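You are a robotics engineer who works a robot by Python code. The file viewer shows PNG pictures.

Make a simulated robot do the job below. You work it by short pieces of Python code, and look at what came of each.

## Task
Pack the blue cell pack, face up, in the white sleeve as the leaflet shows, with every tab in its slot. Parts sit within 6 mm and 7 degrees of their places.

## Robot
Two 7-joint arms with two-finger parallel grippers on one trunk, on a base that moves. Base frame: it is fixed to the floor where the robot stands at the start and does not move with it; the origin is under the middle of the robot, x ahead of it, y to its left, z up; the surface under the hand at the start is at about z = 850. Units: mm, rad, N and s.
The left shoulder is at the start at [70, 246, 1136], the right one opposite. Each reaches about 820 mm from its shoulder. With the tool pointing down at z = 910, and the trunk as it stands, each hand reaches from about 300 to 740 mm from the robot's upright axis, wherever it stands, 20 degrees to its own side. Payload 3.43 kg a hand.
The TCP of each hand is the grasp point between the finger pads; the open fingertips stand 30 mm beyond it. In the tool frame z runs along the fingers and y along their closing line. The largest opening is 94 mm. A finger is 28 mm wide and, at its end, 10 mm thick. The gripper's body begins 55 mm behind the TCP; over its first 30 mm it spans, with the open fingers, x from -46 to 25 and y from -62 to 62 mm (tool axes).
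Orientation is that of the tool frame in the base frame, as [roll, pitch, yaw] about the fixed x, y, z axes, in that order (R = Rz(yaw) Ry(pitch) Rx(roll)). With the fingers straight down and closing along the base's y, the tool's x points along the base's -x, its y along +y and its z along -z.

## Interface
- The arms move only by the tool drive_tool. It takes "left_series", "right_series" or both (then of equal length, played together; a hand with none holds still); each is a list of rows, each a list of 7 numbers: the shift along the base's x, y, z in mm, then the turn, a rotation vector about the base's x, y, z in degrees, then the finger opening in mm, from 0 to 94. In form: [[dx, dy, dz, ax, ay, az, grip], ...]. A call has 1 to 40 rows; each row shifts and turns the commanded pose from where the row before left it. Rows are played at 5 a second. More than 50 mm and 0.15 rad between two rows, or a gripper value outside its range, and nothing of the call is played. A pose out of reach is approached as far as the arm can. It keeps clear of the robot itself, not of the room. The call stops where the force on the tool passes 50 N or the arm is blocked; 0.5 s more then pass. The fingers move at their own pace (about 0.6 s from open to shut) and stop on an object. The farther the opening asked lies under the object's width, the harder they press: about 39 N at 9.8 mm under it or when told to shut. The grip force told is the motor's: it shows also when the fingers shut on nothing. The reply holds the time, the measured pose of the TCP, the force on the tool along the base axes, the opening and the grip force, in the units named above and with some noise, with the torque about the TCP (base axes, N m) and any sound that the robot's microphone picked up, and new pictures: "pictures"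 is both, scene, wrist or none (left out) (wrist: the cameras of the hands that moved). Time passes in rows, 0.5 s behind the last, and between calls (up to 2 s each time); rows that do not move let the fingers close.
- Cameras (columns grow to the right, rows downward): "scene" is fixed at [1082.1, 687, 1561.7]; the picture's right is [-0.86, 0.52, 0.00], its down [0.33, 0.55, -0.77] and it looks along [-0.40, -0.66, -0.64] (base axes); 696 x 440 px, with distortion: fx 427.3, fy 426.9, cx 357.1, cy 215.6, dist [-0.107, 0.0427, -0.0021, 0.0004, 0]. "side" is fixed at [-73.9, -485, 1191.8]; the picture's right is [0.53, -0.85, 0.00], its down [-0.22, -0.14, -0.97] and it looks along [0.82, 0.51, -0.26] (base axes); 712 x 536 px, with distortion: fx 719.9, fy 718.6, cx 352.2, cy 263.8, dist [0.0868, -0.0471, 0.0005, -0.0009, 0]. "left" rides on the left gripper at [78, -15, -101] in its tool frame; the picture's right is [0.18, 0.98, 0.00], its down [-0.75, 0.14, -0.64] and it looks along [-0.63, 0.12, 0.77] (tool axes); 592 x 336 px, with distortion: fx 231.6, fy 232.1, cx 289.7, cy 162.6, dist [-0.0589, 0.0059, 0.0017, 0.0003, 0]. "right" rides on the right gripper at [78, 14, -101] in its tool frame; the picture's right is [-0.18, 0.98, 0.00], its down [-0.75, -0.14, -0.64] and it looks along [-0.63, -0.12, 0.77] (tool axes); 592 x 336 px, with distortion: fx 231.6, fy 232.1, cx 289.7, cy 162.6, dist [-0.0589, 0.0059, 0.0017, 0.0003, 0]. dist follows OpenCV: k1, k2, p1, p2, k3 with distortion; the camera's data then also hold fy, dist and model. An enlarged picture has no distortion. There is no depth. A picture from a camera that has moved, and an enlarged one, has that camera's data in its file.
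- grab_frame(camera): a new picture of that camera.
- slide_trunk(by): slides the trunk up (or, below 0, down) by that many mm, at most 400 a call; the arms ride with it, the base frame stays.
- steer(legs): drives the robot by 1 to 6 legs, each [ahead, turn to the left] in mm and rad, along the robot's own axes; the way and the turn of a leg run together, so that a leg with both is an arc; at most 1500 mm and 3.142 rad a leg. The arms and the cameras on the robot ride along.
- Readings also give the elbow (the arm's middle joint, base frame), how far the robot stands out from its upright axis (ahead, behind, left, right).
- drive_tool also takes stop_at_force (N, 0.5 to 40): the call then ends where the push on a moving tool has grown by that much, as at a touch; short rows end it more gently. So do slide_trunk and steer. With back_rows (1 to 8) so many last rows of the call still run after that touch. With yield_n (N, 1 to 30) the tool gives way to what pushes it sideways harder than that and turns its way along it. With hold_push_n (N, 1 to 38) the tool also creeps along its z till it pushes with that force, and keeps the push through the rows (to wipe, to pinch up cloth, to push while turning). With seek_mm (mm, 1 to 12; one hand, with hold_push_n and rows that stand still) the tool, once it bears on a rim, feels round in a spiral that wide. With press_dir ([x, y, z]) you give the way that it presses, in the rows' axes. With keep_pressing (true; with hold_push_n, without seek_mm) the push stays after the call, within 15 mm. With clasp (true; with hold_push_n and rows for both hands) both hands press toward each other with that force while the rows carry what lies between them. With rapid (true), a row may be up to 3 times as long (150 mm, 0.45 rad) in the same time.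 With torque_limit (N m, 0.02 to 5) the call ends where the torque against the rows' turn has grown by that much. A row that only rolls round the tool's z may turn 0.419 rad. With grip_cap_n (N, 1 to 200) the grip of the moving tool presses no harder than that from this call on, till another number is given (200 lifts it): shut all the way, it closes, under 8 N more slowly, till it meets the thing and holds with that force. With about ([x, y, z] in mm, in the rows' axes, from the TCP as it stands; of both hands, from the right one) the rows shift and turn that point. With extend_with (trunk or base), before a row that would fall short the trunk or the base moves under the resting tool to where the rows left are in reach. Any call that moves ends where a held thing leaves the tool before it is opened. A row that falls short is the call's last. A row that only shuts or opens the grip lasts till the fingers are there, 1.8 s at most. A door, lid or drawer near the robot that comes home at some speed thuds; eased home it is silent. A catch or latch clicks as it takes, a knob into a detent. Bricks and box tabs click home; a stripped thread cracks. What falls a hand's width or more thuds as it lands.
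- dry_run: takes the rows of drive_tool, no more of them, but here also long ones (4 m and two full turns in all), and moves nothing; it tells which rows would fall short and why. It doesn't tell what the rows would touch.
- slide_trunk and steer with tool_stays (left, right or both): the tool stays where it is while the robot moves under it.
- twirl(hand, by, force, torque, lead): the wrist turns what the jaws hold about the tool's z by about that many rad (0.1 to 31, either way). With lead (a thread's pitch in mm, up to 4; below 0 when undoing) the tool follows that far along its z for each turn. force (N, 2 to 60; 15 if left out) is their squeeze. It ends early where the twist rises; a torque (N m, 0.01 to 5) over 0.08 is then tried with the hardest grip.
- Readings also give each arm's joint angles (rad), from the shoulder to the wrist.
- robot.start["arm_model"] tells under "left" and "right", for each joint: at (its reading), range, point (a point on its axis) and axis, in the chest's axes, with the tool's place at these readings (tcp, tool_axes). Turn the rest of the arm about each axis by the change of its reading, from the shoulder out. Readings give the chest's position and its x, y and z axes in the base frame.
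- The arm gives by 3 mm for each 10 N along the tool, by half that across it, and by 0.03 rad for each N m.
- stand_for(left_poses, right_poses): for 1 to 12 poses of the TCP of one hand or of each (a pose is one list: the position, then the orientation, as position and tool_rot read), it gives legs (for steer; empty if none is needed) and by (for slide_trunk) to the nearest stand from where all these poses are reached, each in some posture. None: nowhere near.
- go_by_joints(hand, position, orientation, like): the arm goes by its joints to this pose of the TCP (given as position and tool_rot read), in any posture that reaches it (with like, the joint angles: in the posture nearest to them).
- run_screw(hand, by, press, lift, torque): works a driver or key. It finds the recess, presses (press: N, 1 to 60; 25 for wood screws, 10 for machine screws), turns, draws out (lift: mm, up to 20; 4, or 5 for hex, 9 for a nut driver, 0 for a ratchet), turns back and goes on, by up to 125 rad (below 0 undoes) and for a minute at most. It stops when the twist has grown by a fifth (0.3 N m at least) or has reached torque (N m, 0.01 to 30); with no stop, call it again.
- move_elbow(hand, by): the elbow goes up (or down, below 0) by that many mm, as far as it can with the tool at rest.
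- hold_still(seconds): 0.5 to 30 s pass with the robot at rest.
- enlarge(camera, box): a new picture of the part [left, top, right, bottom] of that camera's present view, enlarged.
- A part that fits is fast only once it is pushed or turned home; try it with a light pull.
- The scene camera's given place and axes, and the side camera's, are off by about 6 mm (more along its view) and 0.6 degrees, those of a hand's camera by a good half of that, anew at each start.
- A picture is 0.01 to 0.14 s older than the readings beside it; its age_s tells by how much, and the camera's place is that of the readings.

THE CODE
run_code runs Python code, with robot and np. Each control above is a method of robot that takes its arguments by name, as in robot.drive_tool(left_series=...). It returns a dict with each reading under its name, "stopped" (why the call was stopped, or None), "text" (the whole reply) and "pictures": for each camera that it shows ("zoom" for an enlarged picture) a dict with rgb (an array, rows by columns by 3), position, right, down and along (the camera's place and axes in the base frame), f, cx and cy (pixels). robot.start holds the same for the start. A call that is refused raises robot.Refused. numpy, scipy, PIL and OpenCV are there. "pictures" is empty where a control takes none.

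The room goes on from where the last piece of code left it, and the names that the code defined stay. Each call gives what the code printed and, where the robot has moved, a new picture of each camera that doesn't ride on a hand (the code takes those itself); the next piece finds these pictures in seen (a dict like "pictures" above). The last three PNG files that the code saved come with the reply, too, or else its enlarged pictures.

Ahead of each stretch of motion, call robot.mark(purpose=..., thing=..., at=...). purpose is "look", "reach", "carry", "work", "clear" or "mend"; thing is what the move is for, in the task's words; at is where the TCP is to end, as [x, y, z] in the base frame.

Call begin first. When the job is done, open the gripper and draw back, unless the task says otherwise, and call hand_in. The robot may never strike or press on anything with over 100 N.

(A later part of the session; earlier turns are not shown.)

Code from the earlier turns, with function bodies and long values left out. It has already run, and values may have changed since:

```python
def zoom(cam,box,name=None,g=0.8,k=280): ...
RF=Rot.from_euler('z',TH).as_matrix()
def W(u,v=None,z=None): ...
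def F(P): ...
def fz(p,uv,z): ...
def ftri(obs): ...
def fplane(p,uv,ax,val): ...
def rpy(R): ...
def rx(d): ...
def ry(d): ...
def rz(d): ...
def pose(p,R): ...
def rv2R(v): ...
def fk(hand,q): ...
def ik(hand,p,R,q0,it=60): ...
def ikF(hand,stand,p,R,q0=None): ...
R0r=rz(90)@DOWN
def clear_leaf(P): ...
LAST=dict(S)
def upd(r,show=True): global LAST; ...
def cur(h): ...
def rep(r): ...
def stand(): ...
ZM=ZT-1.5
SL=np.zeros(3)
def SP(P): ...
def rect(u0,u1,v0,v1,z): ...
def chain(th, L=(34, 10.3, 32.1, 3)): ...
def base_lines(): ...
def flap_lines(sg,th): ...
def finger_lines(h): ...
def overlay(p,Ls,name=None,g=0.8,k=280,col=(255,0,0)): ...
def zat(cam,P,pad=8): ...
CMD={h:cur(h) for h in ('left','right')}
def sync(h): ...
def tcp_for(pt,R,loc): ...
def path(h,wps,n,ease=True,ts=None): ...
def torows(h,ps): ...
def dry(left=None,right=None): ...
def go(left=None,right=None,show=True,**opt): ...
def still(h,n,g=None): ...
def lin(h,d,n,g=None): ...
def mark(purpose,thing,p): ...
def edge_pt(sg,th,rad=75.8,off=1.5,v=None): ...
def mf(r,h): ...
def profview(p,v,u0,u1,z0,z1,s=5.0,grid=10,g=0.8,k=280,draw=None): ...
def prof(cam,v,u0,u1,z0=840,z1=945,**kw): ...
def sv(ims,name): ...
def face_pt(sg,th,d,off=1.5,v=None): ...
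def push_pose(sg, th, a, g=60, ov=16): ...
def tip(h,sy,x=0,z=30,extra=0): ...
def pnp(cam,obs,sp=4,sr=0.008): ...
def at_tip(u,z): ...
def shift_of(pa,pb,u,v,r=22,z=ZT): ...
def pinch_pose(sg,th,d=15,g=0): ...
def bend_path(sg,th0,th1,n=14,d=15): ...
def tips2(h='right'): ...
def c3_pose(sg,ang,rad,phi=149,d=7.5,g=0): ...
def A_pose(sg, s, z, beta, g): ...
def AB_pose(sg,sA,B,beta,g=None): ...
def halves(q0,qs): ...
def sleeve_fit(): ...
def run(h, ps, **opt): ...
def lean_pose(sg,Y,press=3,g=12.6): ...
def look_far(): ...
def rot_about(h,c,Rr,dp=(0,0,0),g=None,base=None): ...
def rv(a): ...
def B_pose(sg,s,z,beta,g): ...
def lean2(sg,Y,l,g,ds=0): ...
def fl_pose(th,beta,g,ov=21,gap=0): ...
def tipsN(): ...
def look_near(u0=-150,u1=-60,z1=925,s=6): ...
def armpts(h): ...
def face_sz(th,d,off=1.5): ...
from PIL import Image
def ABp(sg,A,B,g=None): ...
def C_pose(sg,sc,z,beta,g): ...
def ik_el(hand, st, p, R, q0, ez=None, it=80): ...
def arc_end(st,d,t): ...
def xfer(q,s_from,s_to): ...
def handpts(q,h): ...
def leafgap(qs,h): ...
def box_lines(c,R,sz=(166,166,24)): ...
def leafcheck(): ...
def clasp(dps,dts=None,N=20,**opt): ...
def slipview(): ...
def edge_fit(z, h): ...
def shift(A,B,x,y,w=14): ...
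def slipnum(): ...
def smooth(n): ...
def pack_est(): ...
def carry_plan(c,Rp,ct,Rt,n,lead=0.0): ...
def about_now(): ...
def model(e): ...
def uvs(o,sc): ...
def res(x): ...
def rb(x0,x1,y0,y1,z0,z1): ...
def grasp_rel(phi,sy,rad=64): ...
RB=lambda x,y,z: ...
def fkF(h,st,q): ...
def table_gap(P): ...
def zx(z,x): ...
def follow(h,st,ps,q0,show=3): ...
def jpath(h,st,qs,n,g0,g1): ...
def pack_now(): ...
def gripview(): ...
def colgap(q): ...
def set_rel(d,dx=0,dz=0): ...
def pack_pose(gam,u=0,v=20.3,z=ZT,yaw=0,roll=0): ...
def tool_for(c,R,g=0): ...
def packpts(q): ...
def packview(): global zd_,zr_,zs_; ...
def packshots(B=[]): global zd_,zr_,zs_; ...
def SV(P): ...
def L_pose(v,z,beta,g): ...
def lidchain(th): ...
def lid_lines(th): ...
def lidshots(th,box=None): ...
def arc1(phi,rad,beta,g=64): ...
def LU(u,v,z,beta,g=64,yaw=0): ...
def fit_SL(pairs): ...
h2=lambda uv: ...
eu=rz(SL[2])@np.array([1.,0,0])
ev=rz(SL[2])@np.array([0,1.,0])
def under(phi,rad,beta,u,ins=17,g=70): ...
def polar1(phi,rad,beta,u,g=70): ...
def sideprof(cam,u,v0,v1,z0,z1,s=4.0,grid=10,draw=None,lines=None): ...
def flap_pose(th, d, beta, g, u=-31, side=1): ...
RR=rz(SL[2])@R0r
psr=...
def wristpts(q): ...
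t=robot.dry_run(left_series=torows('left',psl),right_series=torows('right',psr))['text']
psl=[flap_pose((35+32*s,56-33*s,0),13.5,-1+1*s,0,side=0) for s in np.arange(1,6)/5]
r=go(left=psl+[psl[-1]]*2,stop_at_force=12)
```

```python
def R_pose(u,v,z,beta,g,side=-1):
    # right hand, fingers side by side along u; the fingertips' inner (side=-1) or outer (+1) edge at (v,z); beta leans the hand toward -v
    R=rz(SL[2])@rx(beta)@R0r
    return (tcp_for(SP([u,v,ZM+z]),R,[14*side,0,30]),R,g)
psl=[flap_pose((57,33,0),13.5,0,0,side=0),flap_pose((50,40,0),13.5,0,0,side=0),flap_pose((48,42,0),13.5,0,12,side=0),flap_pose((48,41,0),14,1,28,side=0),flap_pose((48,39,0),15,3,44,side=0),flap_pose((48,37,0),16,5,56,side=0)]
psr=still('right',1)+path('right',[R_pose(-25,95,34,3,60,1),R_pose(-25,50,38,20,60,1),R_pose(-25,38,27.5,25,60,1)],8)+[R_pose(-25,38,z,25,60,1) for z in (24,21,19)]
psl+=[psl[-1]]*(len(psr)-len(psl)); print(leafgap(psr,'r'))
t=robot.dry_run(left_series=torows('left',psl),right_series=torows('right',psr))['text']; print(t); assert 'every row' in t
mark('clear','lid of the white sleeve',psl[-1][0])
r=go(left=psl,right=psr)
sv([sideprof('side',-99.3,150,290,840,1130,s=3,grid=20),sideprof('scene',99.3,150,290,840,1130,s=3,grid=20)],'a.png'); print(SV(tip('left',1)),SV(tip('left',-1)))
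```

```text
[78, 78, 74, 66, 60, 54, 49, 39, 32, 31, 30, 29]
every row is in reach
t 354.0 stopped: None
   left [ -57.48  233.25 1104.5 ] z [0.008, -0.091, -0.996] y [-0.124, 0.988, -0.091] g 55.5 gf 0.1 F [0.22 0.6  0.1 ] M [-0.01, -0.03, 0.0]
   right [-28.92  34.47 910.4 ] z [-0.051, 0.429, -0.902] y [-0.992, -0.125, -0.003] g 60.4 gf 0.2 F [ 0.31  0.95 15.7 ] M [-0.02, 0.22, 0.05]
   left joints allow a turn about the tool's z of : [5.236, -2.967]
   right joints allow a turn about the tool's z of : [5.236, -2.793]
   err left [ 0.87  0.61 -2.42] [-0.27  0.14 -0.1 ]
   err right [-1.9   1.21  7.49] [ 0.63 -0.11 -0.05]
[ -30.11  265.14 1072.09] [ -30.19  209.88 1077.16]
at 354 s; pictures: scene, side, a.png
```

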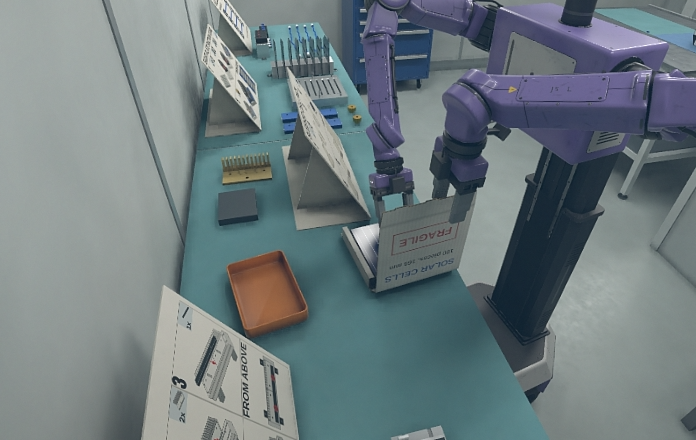

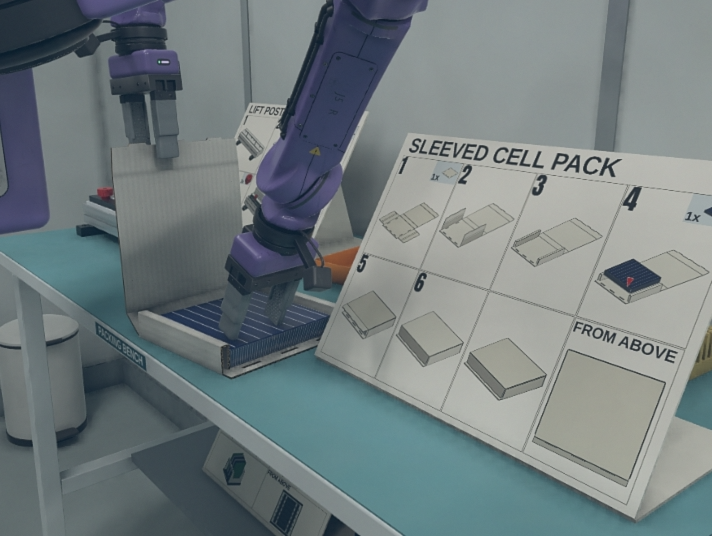

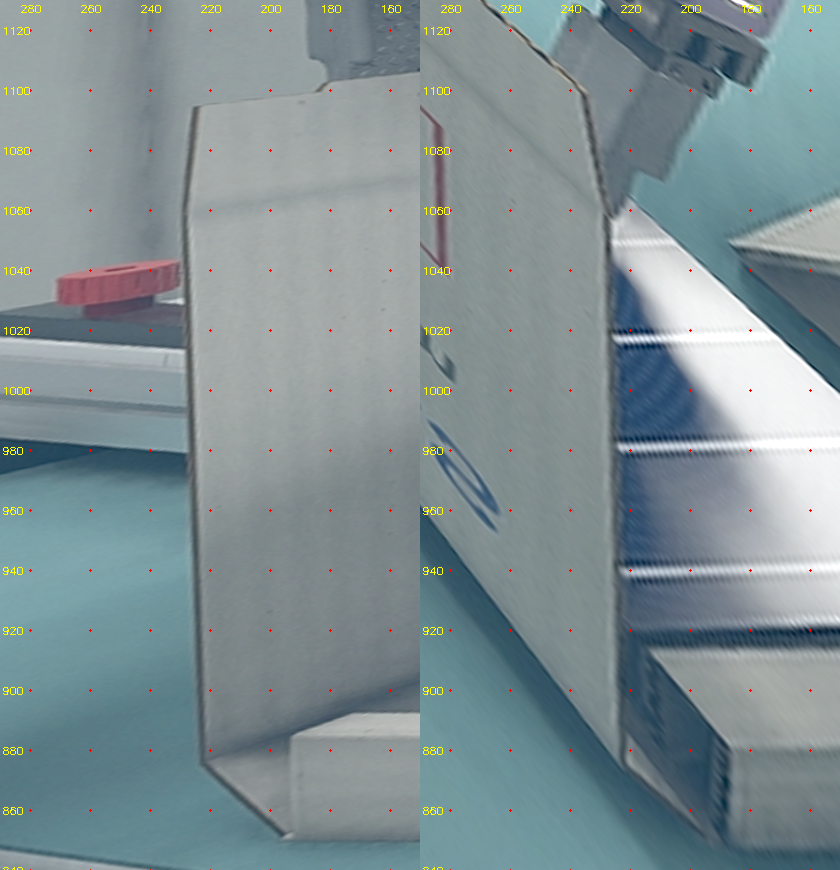

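```python
UB=-15
def vblock(t1,t2,g=94,d=28,push=0,dz=0):
    a=np.radians(t1); n=np.array([np.sin(a),-np.cos(a)]); A=np.array([195.,0])+d*np.array([np.cos(a),np.sin(a)])+1.5*n
    C2=lidchain((t1,t2,0))[1]; f=np.radians(t1+t2); nl=np.array([np.sin(f),-np.cos(f)])
    from scipy.optimize import brentq
    gap=lambda b:min((A+k*np.array([-np.cos(np.radians(b)),np.sin(np.radians(b))])-C2)@nl-1.5 for k in (g,g+9))
    b=brentq(gap,-10,100); A=A-push*n
    return LU(UB,A[0],A[1]+dz,b,g),b
print([round(vblock(*k)[1],1) for k in ((42,62),(55,63),(68,64),(80,75),(90,85),(90,90))])
q1=vblock(42,62,push=-3)[0]; b1=vblock(42,62)[1]
psl=path('left',[LU(-30,268,262,8,58),LU(-28,310,250,30,75),LU(-20,295,110,66,94),LU(UB,252,28,b1,94),q1],20)
lidp=SP([[u,v,ZM+z] for u in (-45,-30,-15,0) for v,z in np.linspace(lidchain((42,46.5,0))[1],lidchain((42,46.5,0))[3],40)])
print([int(np.linalg.norm(handpts(a,'l')[:,None]-lidp[None],axis=2).min()) for a in psl])
print([int(handpts(a,'l')[:,2].min()-849.4) for a in psl])
ps2=[vblock(42+26*s,62+2*s,push=2.5*min(1,3*s))[0] for s in np.arange(0,7)/6]
rw=np.array(torows('left',psl+ps2)); print(np.linalg.norm(rw[:,:3],axis=1).max(),np.linalg.norm(rw[:,3:6],axis=1).max())
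o=follow('left',stand(),psl+ps2,LAST['left_joint angles'],5)
dry(left=psl+ps2)
```

```text
[81.3, 67.4, 53.5, 31.0, 11.3, 6.4]
[31, 33, 38, 39, 37, 38, 45, 48, 41, 27, 17, 21, 24, 25, 22, 17, 11, 1, 11, 7]
[236, 251, 261, 258, 255, 251, 246, 239, 220, 193, 161, 129, 102, 77, 52, 31, 18, 11, 7, 4]
29.725219485753644 6.351169122473495
0 [ -58.12  232.93 1119.47] [ 2.22  0.9   1.02  2.02 -0.7  -1.57  1.38] 0.0 0.5 elbow [-309.4   471.81 1356.84] 196
5 [ -60.88  271.19 1146.08] [ 2.05  1.18  1.24  1.98 -0.58 -1.61  1.19] 0.0 0.53 elbow [-360.57  510.46 1302.42] 211
10 [ -58.72  295.46 1073.39] [ 1.76  1.35  1.19  1.85 -0.28 -1.28  0.47] 0.0 0.66 elbow [-397.77  523.84 1253.9 ] 121
15 [-49.25 279.68 945.19] [ 1.32  1.08  1.13  1.46  0.38 -1.34 -0.26] 0.0 1.05 elbow [-332.37  501.23 1195.53] 0
20 [-42.44 234.29 919.4 ] [ 1.25  0.95  1.1   1.41  0.5  -1.3  -0.4 ] 0.0 1.1 elbow [-304.56  483.3  1176.  ] 0
25 [-38.38 202.32 932.09] [ 1.64  0.94  0.85  1.71  0.05 -0.8  -0.19] 0.0 0.81 elbow [-291.57  486.05 1240.4 ] 0
26 [-37.57 195.89 932.76] [ 1.72  0.9   0.79  1.75 -0.04 -0.73 -0.12] 0.0 0.77 elbow [-283.09  480.79 1255.03] 0
every row is in reach
at 354 s; pictures: scene, side
```

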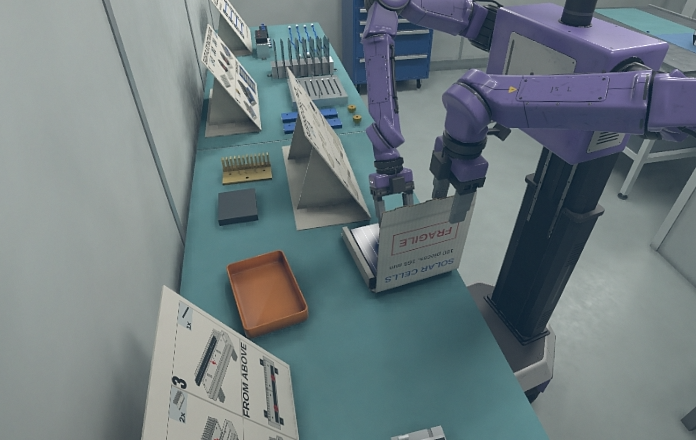

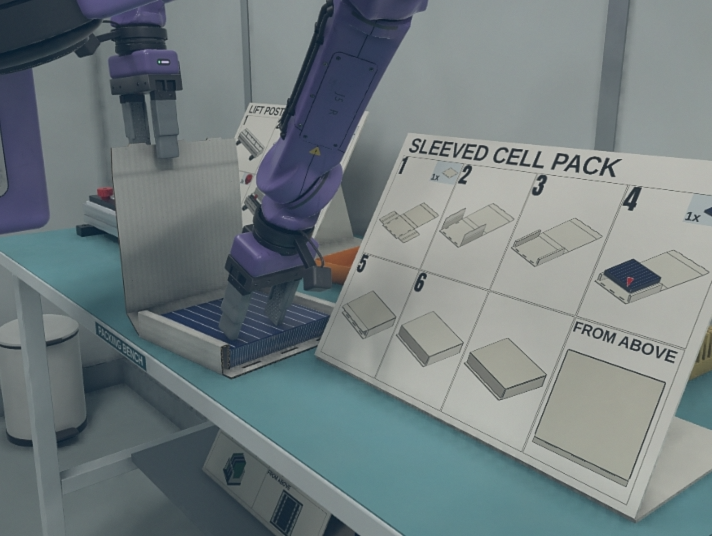

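```python
q1,b1=vblock(42,70,d=30,dz=1.5)
psl=path('left',[LU(-30,268,260,8,58),LU(-28,312,250,30,75),LU(-20,305,110,62,94),LU(UB,262,32,b1,94),(q1[0]+ev*5,q1[1],94)],19)
print([int(np.linalg.norm(handpts(a,'l')[:,None]-lidp[None],axis=2).min()) for a in psl])
print([int(handpts(a,'l')[:,2].min()-849.4) for a in psl])
ps2=[vblock(42+20*s,70,d=30,dz=1.5,push=2.5*min(1,3*s))[0] for s in np.arange(0,6)/5]
t=robot.dry_run(left_series=torows('left',psl+ps2))['text']; print(t); assert 'every row' in t
mark('reach','back wall and lid of the white sleeve',psl[-1][0])
r=go(left=psl)
if not r['stopped'] and np.linalg.norm(r['left_ft_force'])<7:
    mark('work','back wall and lid of the white sleeve',ps2[-1][0])
    r=run('left',ps2)
def tipsL(): return [SV(tip('left',s,extra=e))[1:] for s in (1,-1) for e in (0,10)]
sv([sideprof('side',-99.3,90,260,840,1000,s=4,grid=20,draw=tipsL()),sideprof('scene',99.3,90,260,840,1000,s=4,grid=20)],'a.png'); print(np.round(tipsL(),1).tolist())
```

```text
[31, 33, 37, 37, 36, 39, 46, 47, 35, 21, 24, 27, 27, 21, 13, 4, 8, 5, 5]
[236, 251, 259, 256, 253, 249, 245, 234, 208, 174, 137, 105, 79, 53, 33, 21, 15, 11, 10]
every row is in reach
t 358.2 stopped: None
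   left [-42.15 233.78 924.  ] z [0.117, -0.949, -0.294] y [-0.038, 0.291, -0.956] g 93.5 gf 0.0 F [0.53 1.55 0.6 ] M [-0.02, -0.01, 0.01]
   right [-29.08  34.31 910.4 ] z [-0.054, 0.429, -0.902] y [-0.992, -0.127, -0.001] g 60.4 gf 0.0 F [ 0.19  0.38 14.2 ] M [-0.07, 0.22, -0.02]
   left joints allow a turn about the tool's z of : [2.967, -3.665]
   err left [ 0.1   0.98 -1.08] [-0.31  0.08 -0.16]
t 359.9 stopped: None
   left [-37.34 202.58 931.2 ] z [0.101, -0.782, -0.616] y [-0.08, 0.61, -0.788] g 94.2 gf 1.3 F [-1.19  7.62 -5.5 ] M [0.31, 0.04, 0.0]
   right [-29.14  34.5  910.4 ] z [-0.053, 0.424, -0.904] y [-0.992, -0.127, -0.001] g 60.4 gf 0.1 F [-0.34 -2.12 15.4 ] M [-0.08, 0.23, 0.01]
   left joints allow a turn about the tool's z of : [3.491, -3.84]
[[212.6, 875.6], [218.8, 867.7], [154.7, 949.8], [148.5, 957.7]]
at 360 s; pictures: scene, side, a.png
```

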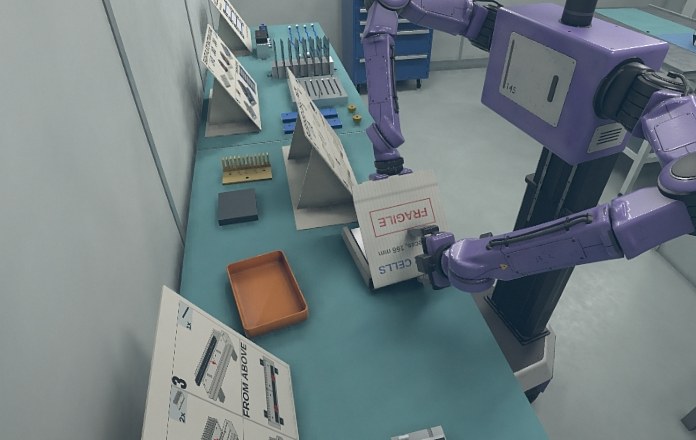

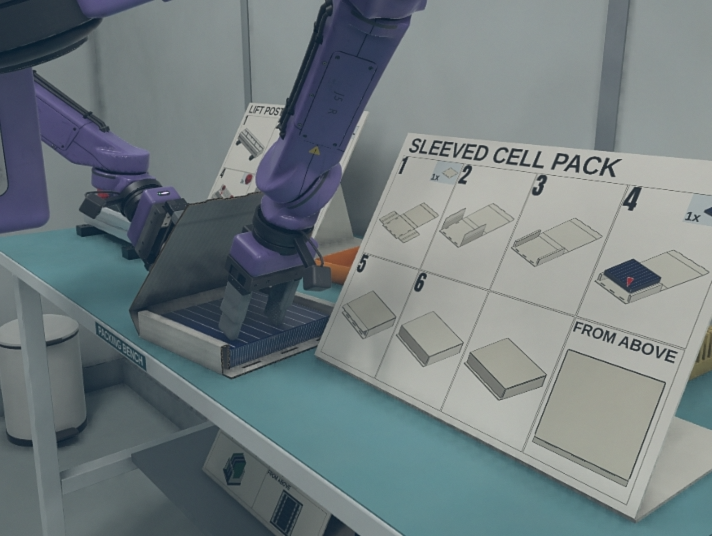

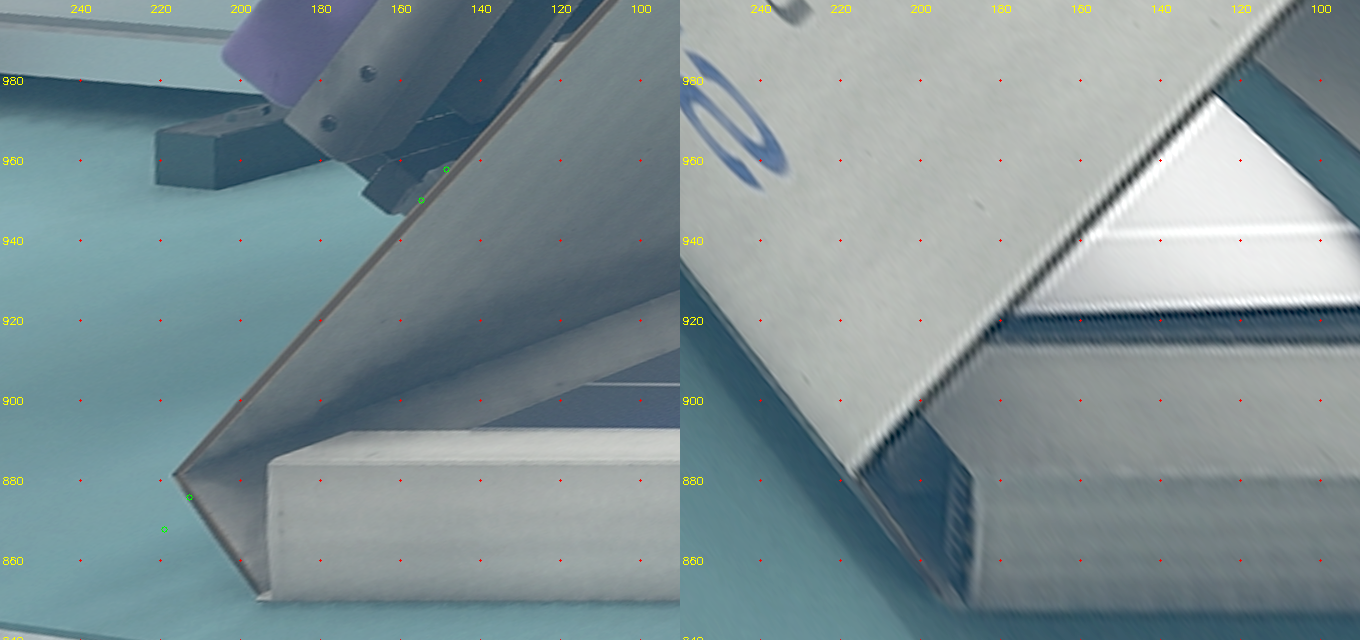

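```python
ps2=[vblock(62+18*s,70-18*s,d=30,dz=1.5-1*s,push=2.5+1*s)[0] for s in np.arange(1,5)/4]
mark('work','back wall and lid of the white sleeve',ps2[-1][0])
r=run('left',ps2)
def backshots(v0=0,z1=1080): 
    sv([sideprof('side',-99.3,v0,230,840,z1,s=3,grid=20,draw=tipsL()),sideprof('scene',99.3,v0,230,840,z1,s=3,grid=20)],'a.png'); print(np.round(tipsL(),1).tolist())
    p=SV(cur('left')[0]); f=np.array(LAST['left_ft_force'])@RF@rz(SL[2]); m=np.array(LAST['left_moment'])@RF@rz(SL[2])
    print('M1',round(f[1]*(p[2]-ZM)/1e3-f[2]*(p[1]-195)/1e3-m[0],2))
backshots()
```

```text
t 361.3 stopped: None
   left [-37.75 194.74 936.2 ] z [0.099, -0.77, -0.63] y [-0.084, 0.624, -0.777] g 94.2 gf 1.6 F [-2.79 11.72  1.5 ] M [0.72, 0.17, -0.02]
   right [-29.21  34.69 910.4 ] z [-0.054, 0.423, -0.905] y [-0.992, -0.127, -0.001] g 60.4 gf 0.0 F [ 2.   -1.86 13.8 ] M [-0.14, 0.22, -0.01]
   left joints allow a turn about the tool's z of : [3.491, -3.84]
[[205.9, 880.7], [212.2, 873.0], [146.6, 953.9], [140.3, 961.7]]
M1 0.28
at 361 s; pictures: scene, side, a.png
```

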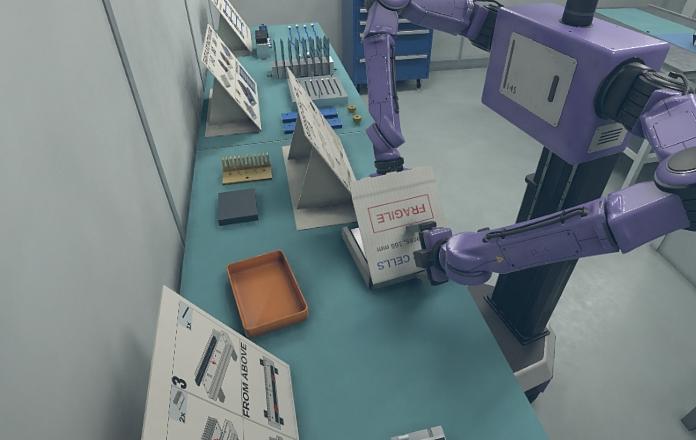

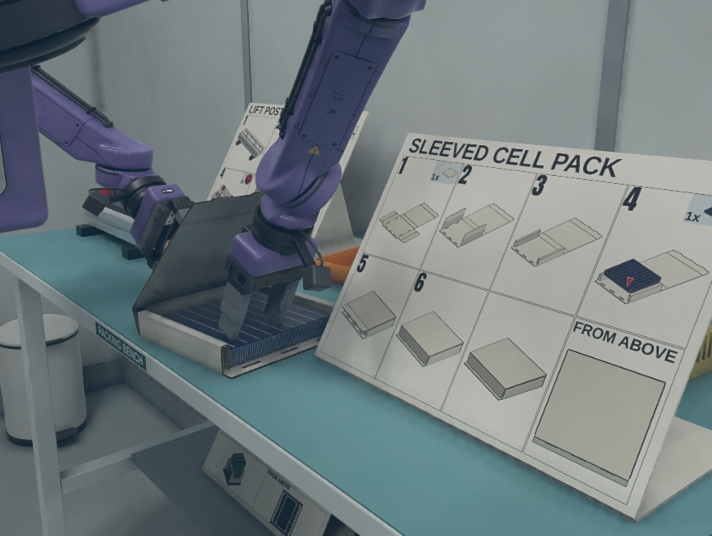

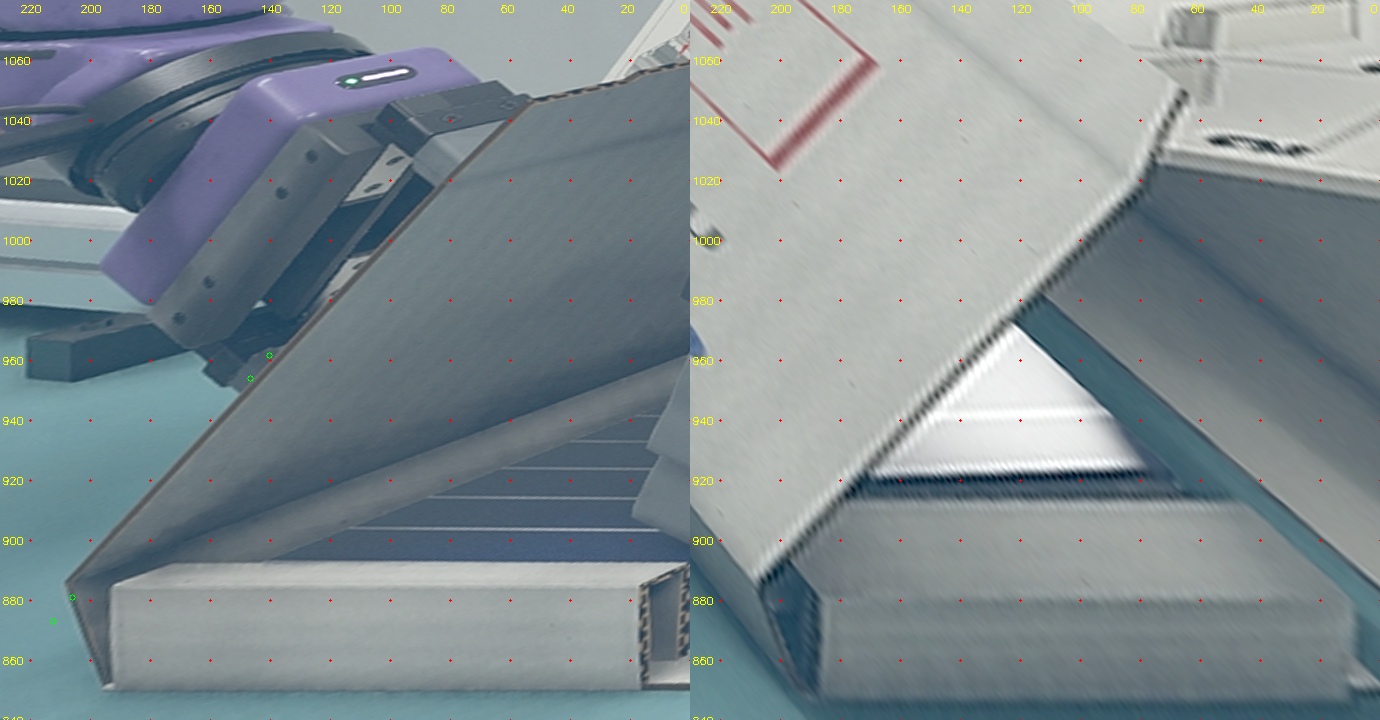

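```python
A0=SV(CMD['left'][0]+CMD['left'][1]@[0,47,30]); print(A0)
psl=[LU(UB,A0[1]-12*s,A0[2]-ZM-0.5*s,51.5-1.5*s,94) for s in (0.25,0.5,0.75,0.92,1)]
psr=[R_pose(-25,38,17,25,60,1)]*5
mark('work','back wall and lid of the white sleeve',psl[-1][0])
r=go(left=psl,right=psr)
backshots()
```

```text
[-15.   198.24 881.19]
t 362.6 stopped: None
   left [-35.69 180.77 935.9 ] z [0.099, -0.748, -0.656] y [-0.082, 0.651, -0.755] g 94.2 gf 1.7 F [-3.27 13.14  5.  ] M [0.72, 0.17, -0.02]
   right [-29.27  34.88 910.4 ] z [-0.054, 0.423, -0.905] y [-0.992, -0.127, -0.001] g 60.4 gf 0.1 F [ 0.99 -3.57 16.9 ] M [-0.13, 0.27, -0.01]
   left joints allow a turn about the tool's z of : [3.491, -3.84]
   right joints allow a turn about the tool's z of : [5.236, -2.793]
   err left [-0.84  6.37 -0.08] [ 0.99 -0.05  0.13]
   err right [-2.25  1.62  9.49] [ 0.21 -0.    0.08]
[[193.7, 880.7], [200.2, 873.1], [131.9, 951.8], [125.3, 959.3]]
M1 0.45
at 363 s; pictures: scene, side, a.png
```

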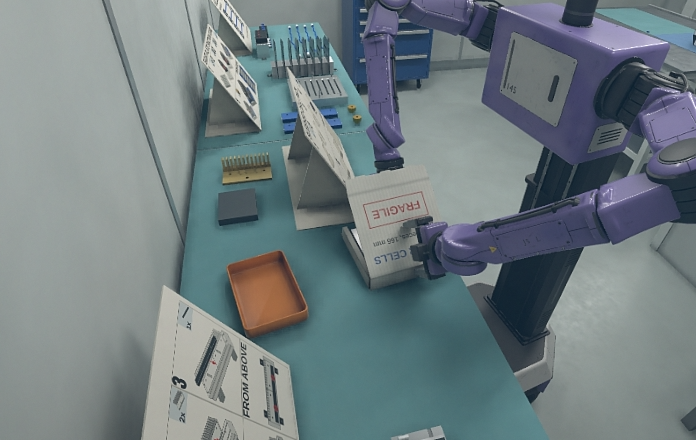

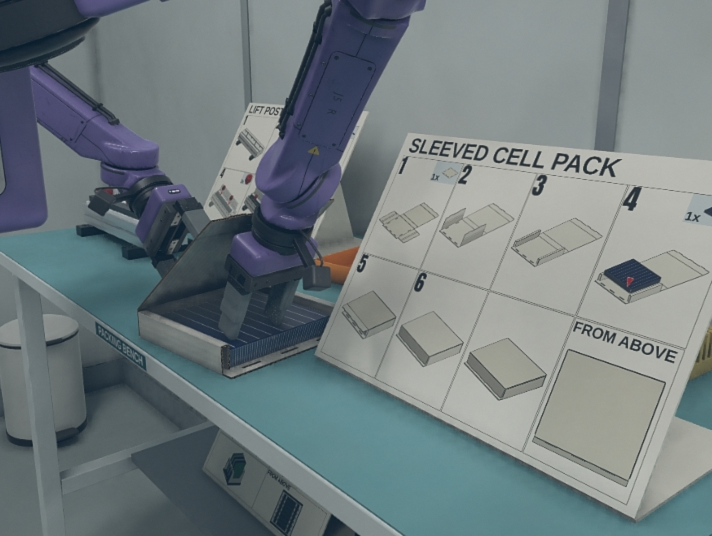

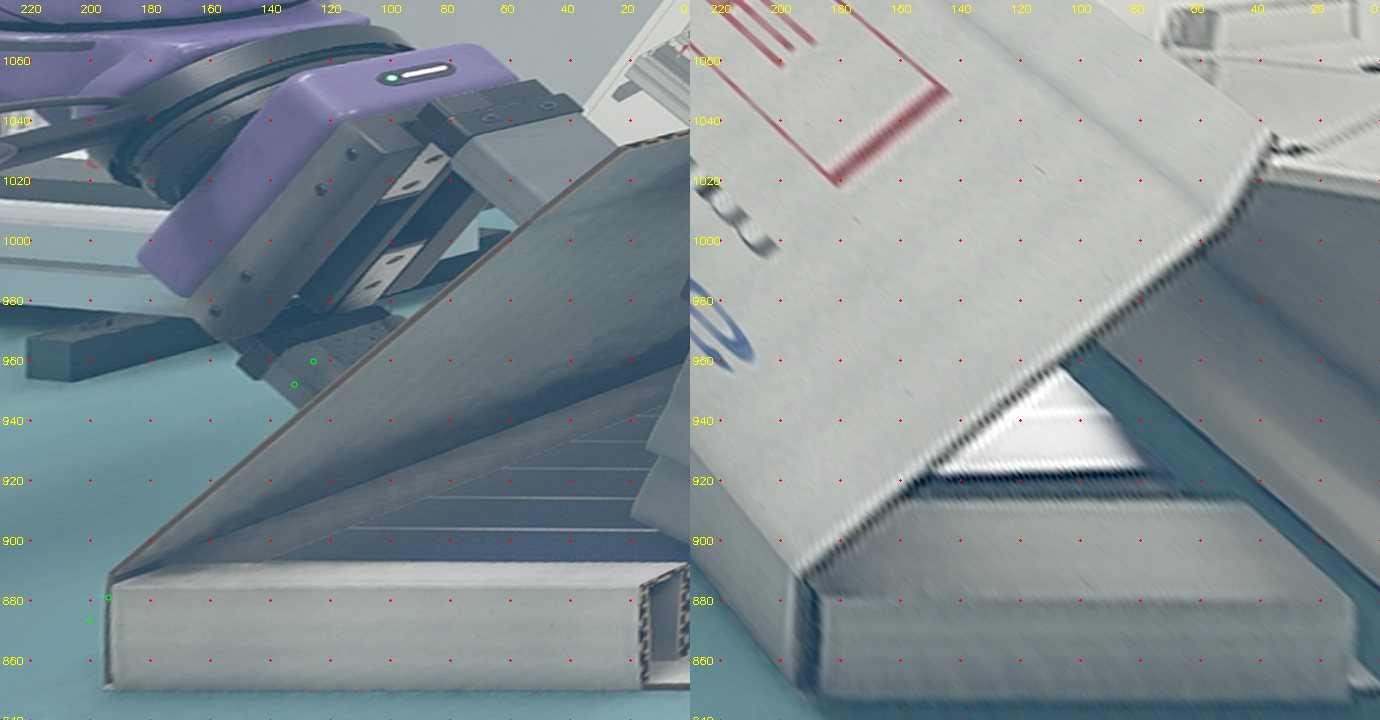

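```python
psl=[LU(UB,189,30.5,50,94),LU(UB,192,31,50,94)]; psl+=[psl[-1]]*4
psl+=[LU(UB,192+0.5*s,31,50-44.5*s,94) for s in smooth(10)[1:]]
psr=still('right',1)+path('right',[R_pose(-25,35,34,25,56,1),R_pose(-32,-10,44,22,32,1),R_pose(-33,-52,62,12,30)],8); psr+=[psr[-1]]*(len(psl)-len(psr))
print(leafgap(psr,'r'))
t=robot.dry_run(left_series=torows('left',psl),right_series=torows('right',psr))['text']; print(t); assert 'every row' in t and min(leafgap(psr,'r'))>18
mark('work','lid of the white sleeve',psl[-1][0])
r=go(left=psl,right=psr)
backshots(-40,940)
Image.fromarray(np.vstack([sideprof('side',-99.3,-50,230,840,930,s=5,draw=tipsL()),sideprof('scene',99.3,-50,230,840,930,s=5)])).save('a.png')
overlay(zoom('right',[100,20,480,240]),base_lines()+lid_lines((90,90,0)),'b.png',0.7,300);
```

```text
[28, 31, 32, 32, 34, 32, 33, 32, 31, 31, 31, 31, 31, 31, 31, 31]
every row is in reach
t 367.0 stopped: None
   left [-29.57 147.27 915.  ] z [0.012, -0.098, -0.995] y [-0.129, 0.987, -0.098] g 94.1 gf 1.4 F [-1.47  3.41  2.4 ] M [0.04, 0.03, 0.02]
   right [-22.15 -75.21 940.3 ] z [-0.025, 0.21, -0.977] y [-0.992, -0.127, -0.002] g 30.8 gf 0.1 F [ 0.54  0.29 -0.4 ] M [-0.01, 0.03, 0.01]
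   left joints allow a turn about the tool's z of : [4.538, -1.745]
   right joints allow a turn about the tool's z of : [4.712, -2.967]
   err left [ 1.44  3.05 -1.17] [-0.16  0.04  0.24]
   err right [-1.03  1.61  1.07] [ 0.21 -0.06  0.07]
[[195.3, 880.5], [205.3, 879.5], [101.7, 889.8], [91.7, 890.8]]
M1 0.29
at 367 s; pictures: scene, side, a.png, b.png
```

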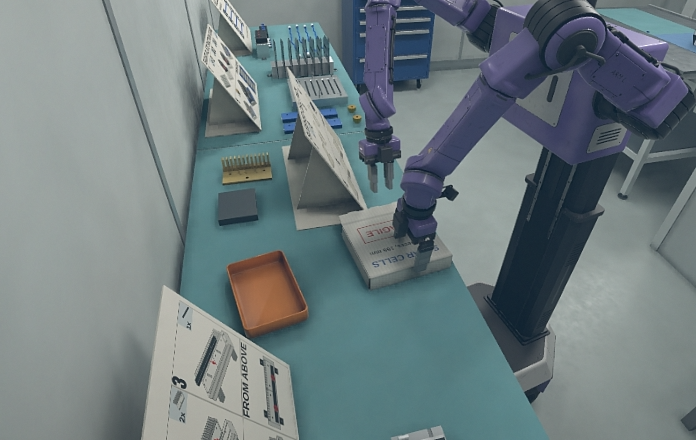

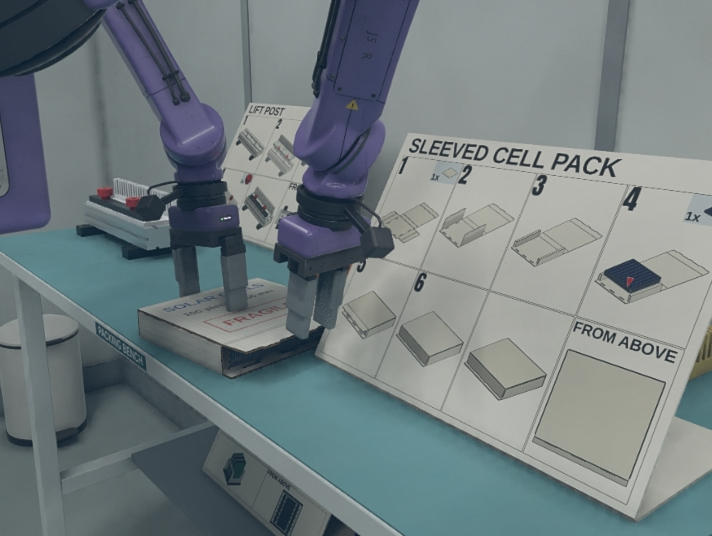

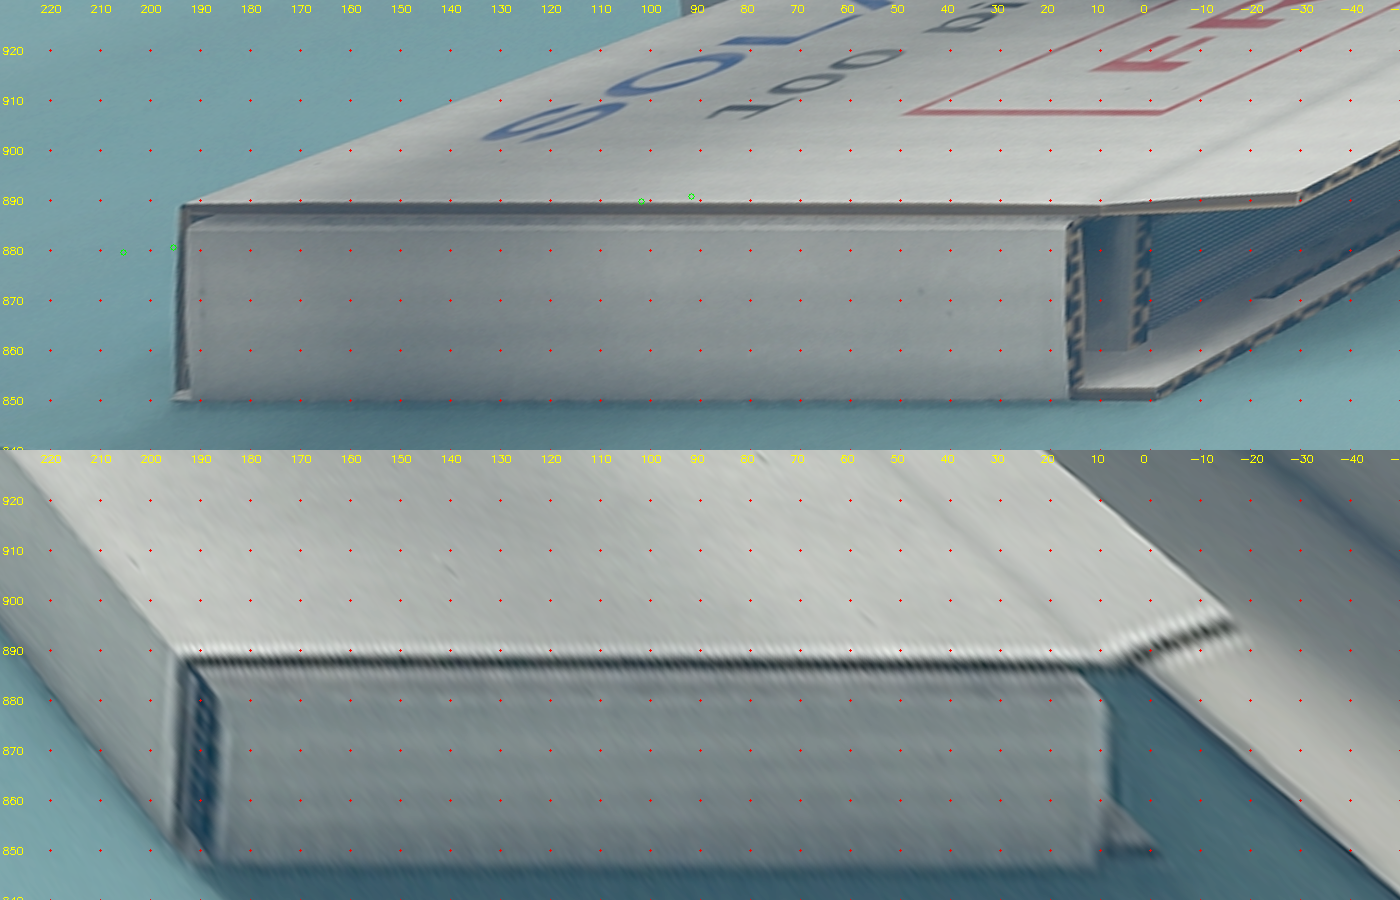

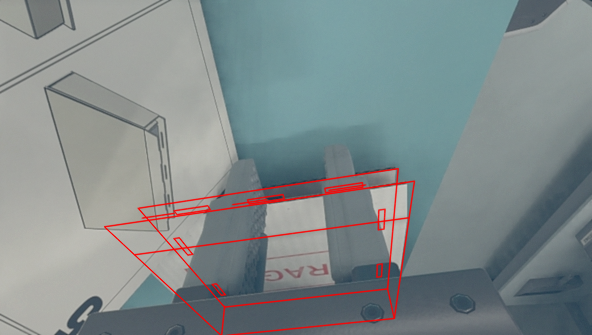

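```python
import inspect
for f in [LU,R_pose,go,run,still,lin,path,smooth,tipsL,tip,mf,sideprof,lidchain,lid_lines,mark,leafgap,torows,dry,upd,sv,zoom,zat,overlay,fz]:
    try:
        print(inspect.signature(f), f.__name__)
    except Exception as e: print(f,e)
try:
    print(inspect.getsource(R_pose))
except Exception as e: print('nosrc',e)
from PIL import Image
for c in ['scene','side','right']:
    r=robot.grab_frame(camera=c)
    Image.fromarray(r['pictures'][c]['rgb']).save(f'now_{c}.png')
print(CMD)
print(r['text'][:1500])
```

```text
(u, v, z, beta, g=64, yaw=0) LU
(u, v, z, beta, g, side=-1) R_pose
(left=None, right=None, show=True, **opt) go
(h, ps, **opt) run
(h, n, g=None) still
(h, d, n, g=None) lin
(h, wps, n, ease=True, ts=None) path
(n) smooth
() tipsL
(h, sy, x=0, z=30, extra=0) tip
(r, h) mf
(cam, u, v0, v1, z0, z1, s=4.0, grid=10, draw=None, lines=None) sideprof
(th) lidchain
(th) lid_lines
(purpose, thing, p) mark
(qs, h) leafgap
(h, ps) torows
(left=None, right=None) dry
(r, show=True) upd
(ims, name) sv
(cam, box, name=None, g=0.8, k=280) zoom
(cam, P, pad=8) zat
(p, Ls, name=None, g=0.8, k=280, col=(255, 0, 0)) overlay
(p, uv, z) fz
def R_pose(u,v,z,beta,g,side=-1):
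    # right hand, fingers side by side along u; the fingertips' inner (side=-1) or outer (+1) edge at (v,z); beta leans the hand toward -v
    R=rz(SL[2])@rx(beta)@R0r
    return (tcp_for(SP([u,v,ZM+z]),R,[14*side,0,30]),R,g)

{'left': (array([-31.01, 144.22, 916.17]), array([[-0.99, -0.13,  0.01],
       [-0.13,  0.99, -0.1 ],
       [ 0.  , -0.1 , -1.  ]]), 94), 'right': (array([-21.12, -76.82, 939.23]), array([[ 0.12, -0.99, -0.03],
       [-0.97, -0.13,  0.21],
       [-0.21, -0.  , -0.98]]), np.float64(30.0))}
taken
at 367 s; pictures: now_scene.png, now_side.png, now_right.png
```

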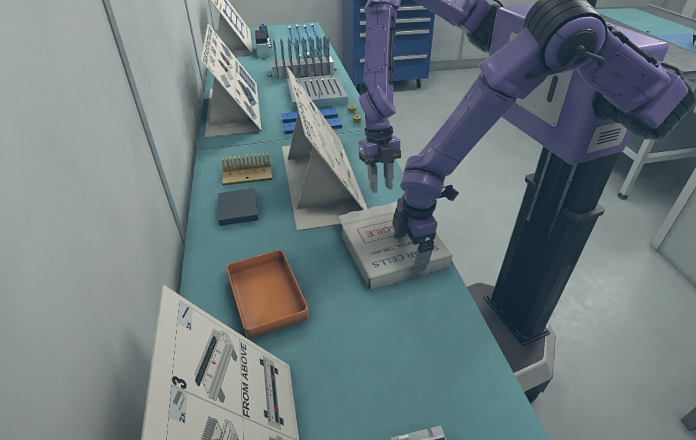

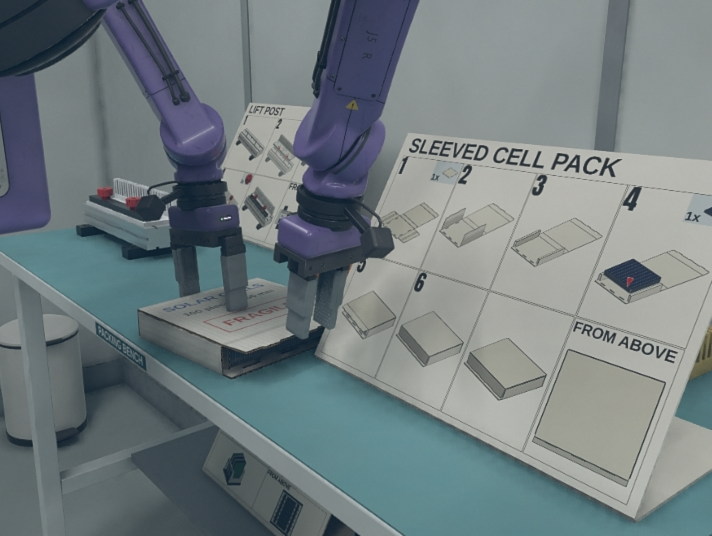

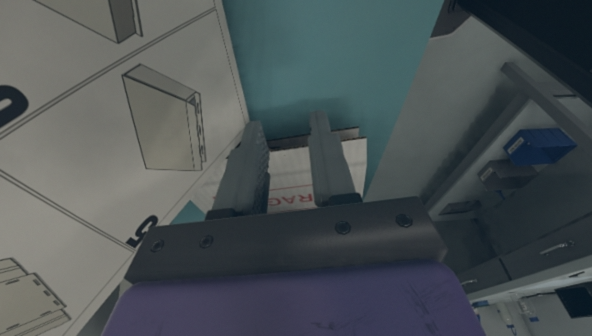

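```python
im=sideprof('side',-99.3,-50,70,840,930,s=7)
Image.fromarray(im).save('a.png')
z=zoom('side',[200,290,350,390],'b.png')
z=zoom('side',[330,260,570,410],'c.png')
```

```text
at 367 s; pictures: a.png, b.png, c.png
```

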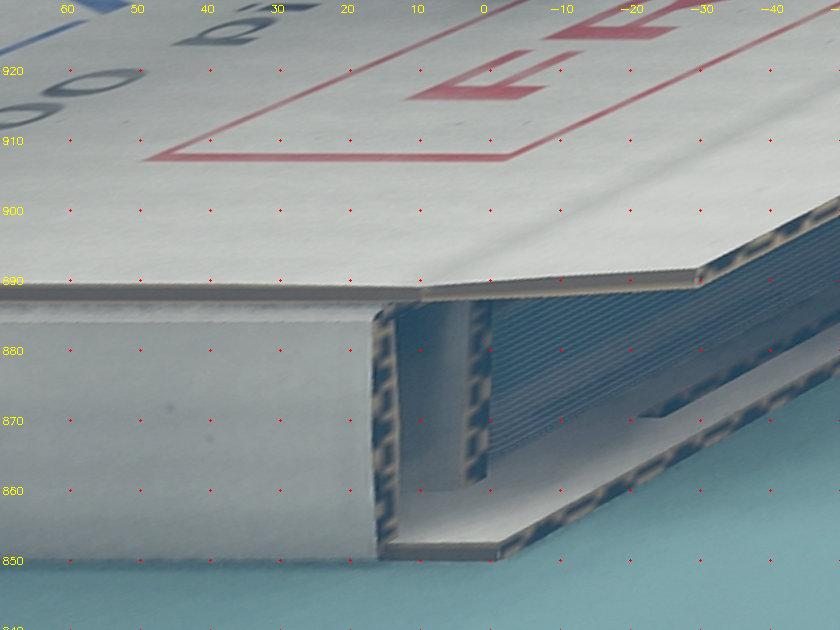

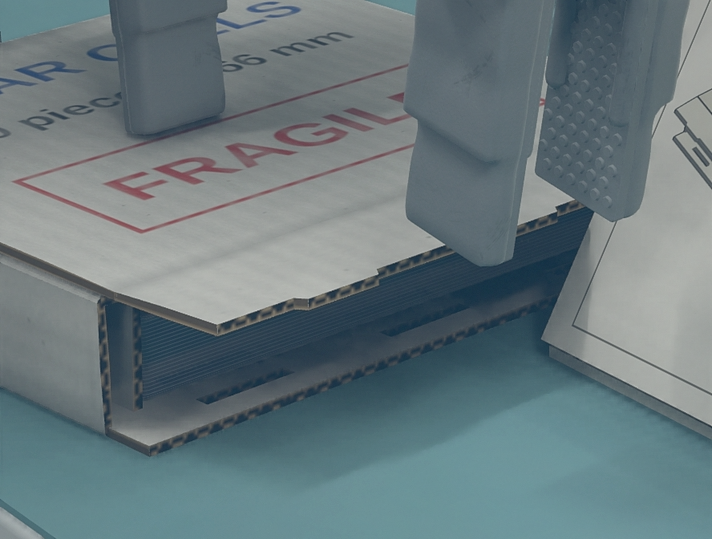

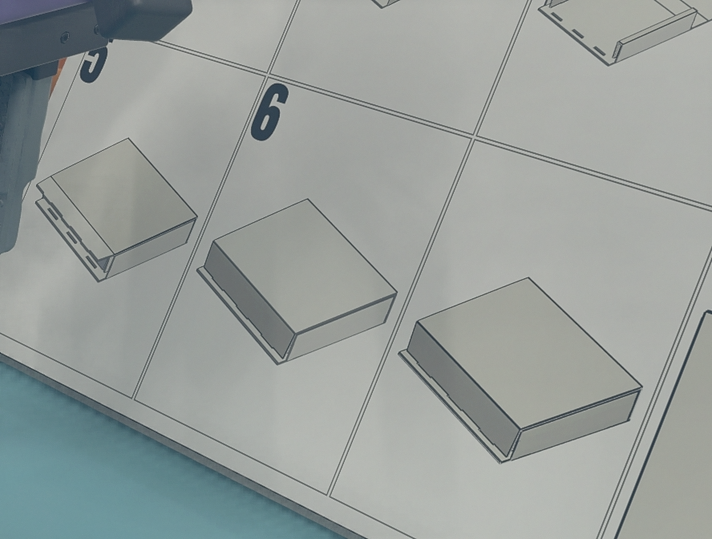

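```python
p,R,g=cur('right')
pts=[SV(tip('right',s,x=x,extra=e)) for s in (1,-1) for x in (-14,14) for e in (0,10)]
print(np.array(pts))
i1=sideprof('side',-18,-100,-30,895,960,s=7,draw=[q[1:] for q in pts if abs(q[0]+18)<3])
i2=sideprof('side',-58,-100,-30,895,960,s=7,draw=[q[1:] for q in pts if abs(q[0]+58)<3])
sv([i1,i2],'a.png')
print(tipsL())
```

```text
[[-49.2  -50.2  913.91]
 [-59.2  -50.21 913.9 ]
 [-49.16 -77.57 907.99]
 [-59.16 -77.58 907.98]
 [-18.4  -50.16 913.96]
 [ -8.4  -50.15 913.98]
 [-18.36 -77.53 908.04]
 [ -8.36 -77.51 908.06]]
[array([195.3 , 880.51]), array([205.26, 879.53]), array([101.66, 889.78]), array([ 91.71, 890.76])]
at 367 s; pictures: a.png
```

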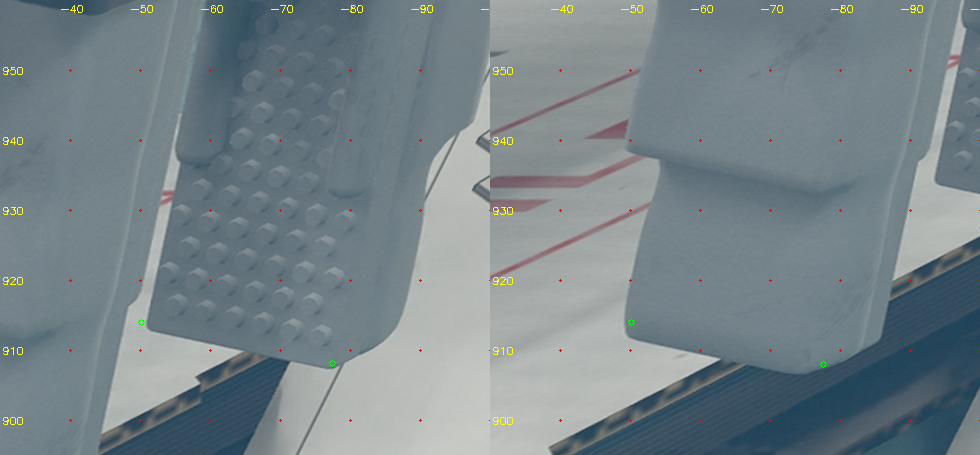

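```python
def flap_pt(th,d=27,lift=0,Fn=0,cF=(10,37)):
    t=np.radians(th)
    return np.array([cF[0]-d*np.cos(t)-1.5*np.sin(t)+Fn*np.sin(t)/1.5, cF[1]+lift-d*np.sin(t)+1.5*np.cos(t)-Fn*np.cos(t)/2.5])
wps=[R_pose(-33,-28,55,12,30),R_pose(-33,-17.5,43,12,30)]
for th,Fn in ((0,4),(10,7),(20,7),(30,7),(40,7),(50,7)):
    q=flap_pt(th,Fn=Fn); wps.append(R_pose(-33,q[0]-0.5,q[1],12,30)); print(th,q)
ts=[0,3,5.5,8,10,12,14,16,18]
ps=path('right',wps,20,ts=ts,ease=False)
print(leafgap(ps,'r'))
pl=still('left',12)+path('left',[LU(-15,190.5,31,5.5,94)],8)
dry(left=pl,right=ps)
mark('work','front flap of the white sleeve',ps[-1][0])
r=go(left=pl+[pl[-1]]*2,right=ps+[ps[-1]]*2)
def tipR(): return np.mean([SV(tip('right',s,x=-14)) for s in (1,-1)],0)-[0,0,ZM]
def fS(r,h): 
    f=np.array(mf(r,h)); return np.round([f@eu,f@ev,f[2]],1)
print(tipR(),fS(r,'right'),fS(r,'left'),tipsL())
im=sideprof('side',-99.3,-50,70,840,930,s=7)
Image.fromarray(im).save('a.png')
z=zoom('side',[200,290,350,390],'b.png')
```

```text
0 [-17.   36.9]
10 [-16.04  31.03]
20 [-14.29  26.54]
30 [-11.8   22.37]
40 [-8.65 18.65]
50 [-4.93 15.48]
[31, 31, 31, 29, 28, 26, 24, 23, 22, 21, 20, 19, 18, 17, 17, 16, 15, 14, 13, 13]
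every row is in reach
t 371.5 stopped: None
   left [-29.6  147.05 915.  ] z [0.013, -0.097, -0.995] y [-0.129, 0.987, -0.097] g 94.2 gf 1.7 F [-0.4   7.15  0.1 ] M [0.01, -0.01, 0.0]
   right [-27.34 -33.17 896.  ] z [-0.024, 0.204, -0.979] y [-0.992, -0.125, -0.002] g 30.8 gf 0.1 F [ 1.73 -6.7   5.6 ] M [-0.08, 0.01, -0.05]
   left_mean force : [1.37, 7.75, -0.25]
   right_mean force : [-0.01, -6.6, 6.44]
   left joints allow a turn about the tool's z of : [4.538, -1.745]
   right joints allow a turn about the tool's z of : [4.363, -2.967]
   err left [ 1.16  4.81 -1.17] [-0.09 -0.01  0.24]
   err right [-0.36 -2.55  3.29] [-0.13 -0.11 -0.04]
[-33.62  -7.98  18.72] [ 1.3 -6.5  6.4] [-0.2  7.9 -0.2] [array([195.17, 880.55]), array([205.13, 879.58]), array([101.42, 889.73]), array([ 91.47, 890.71])]
at 372 s; pictures: scene, side, a.png, b.png
```

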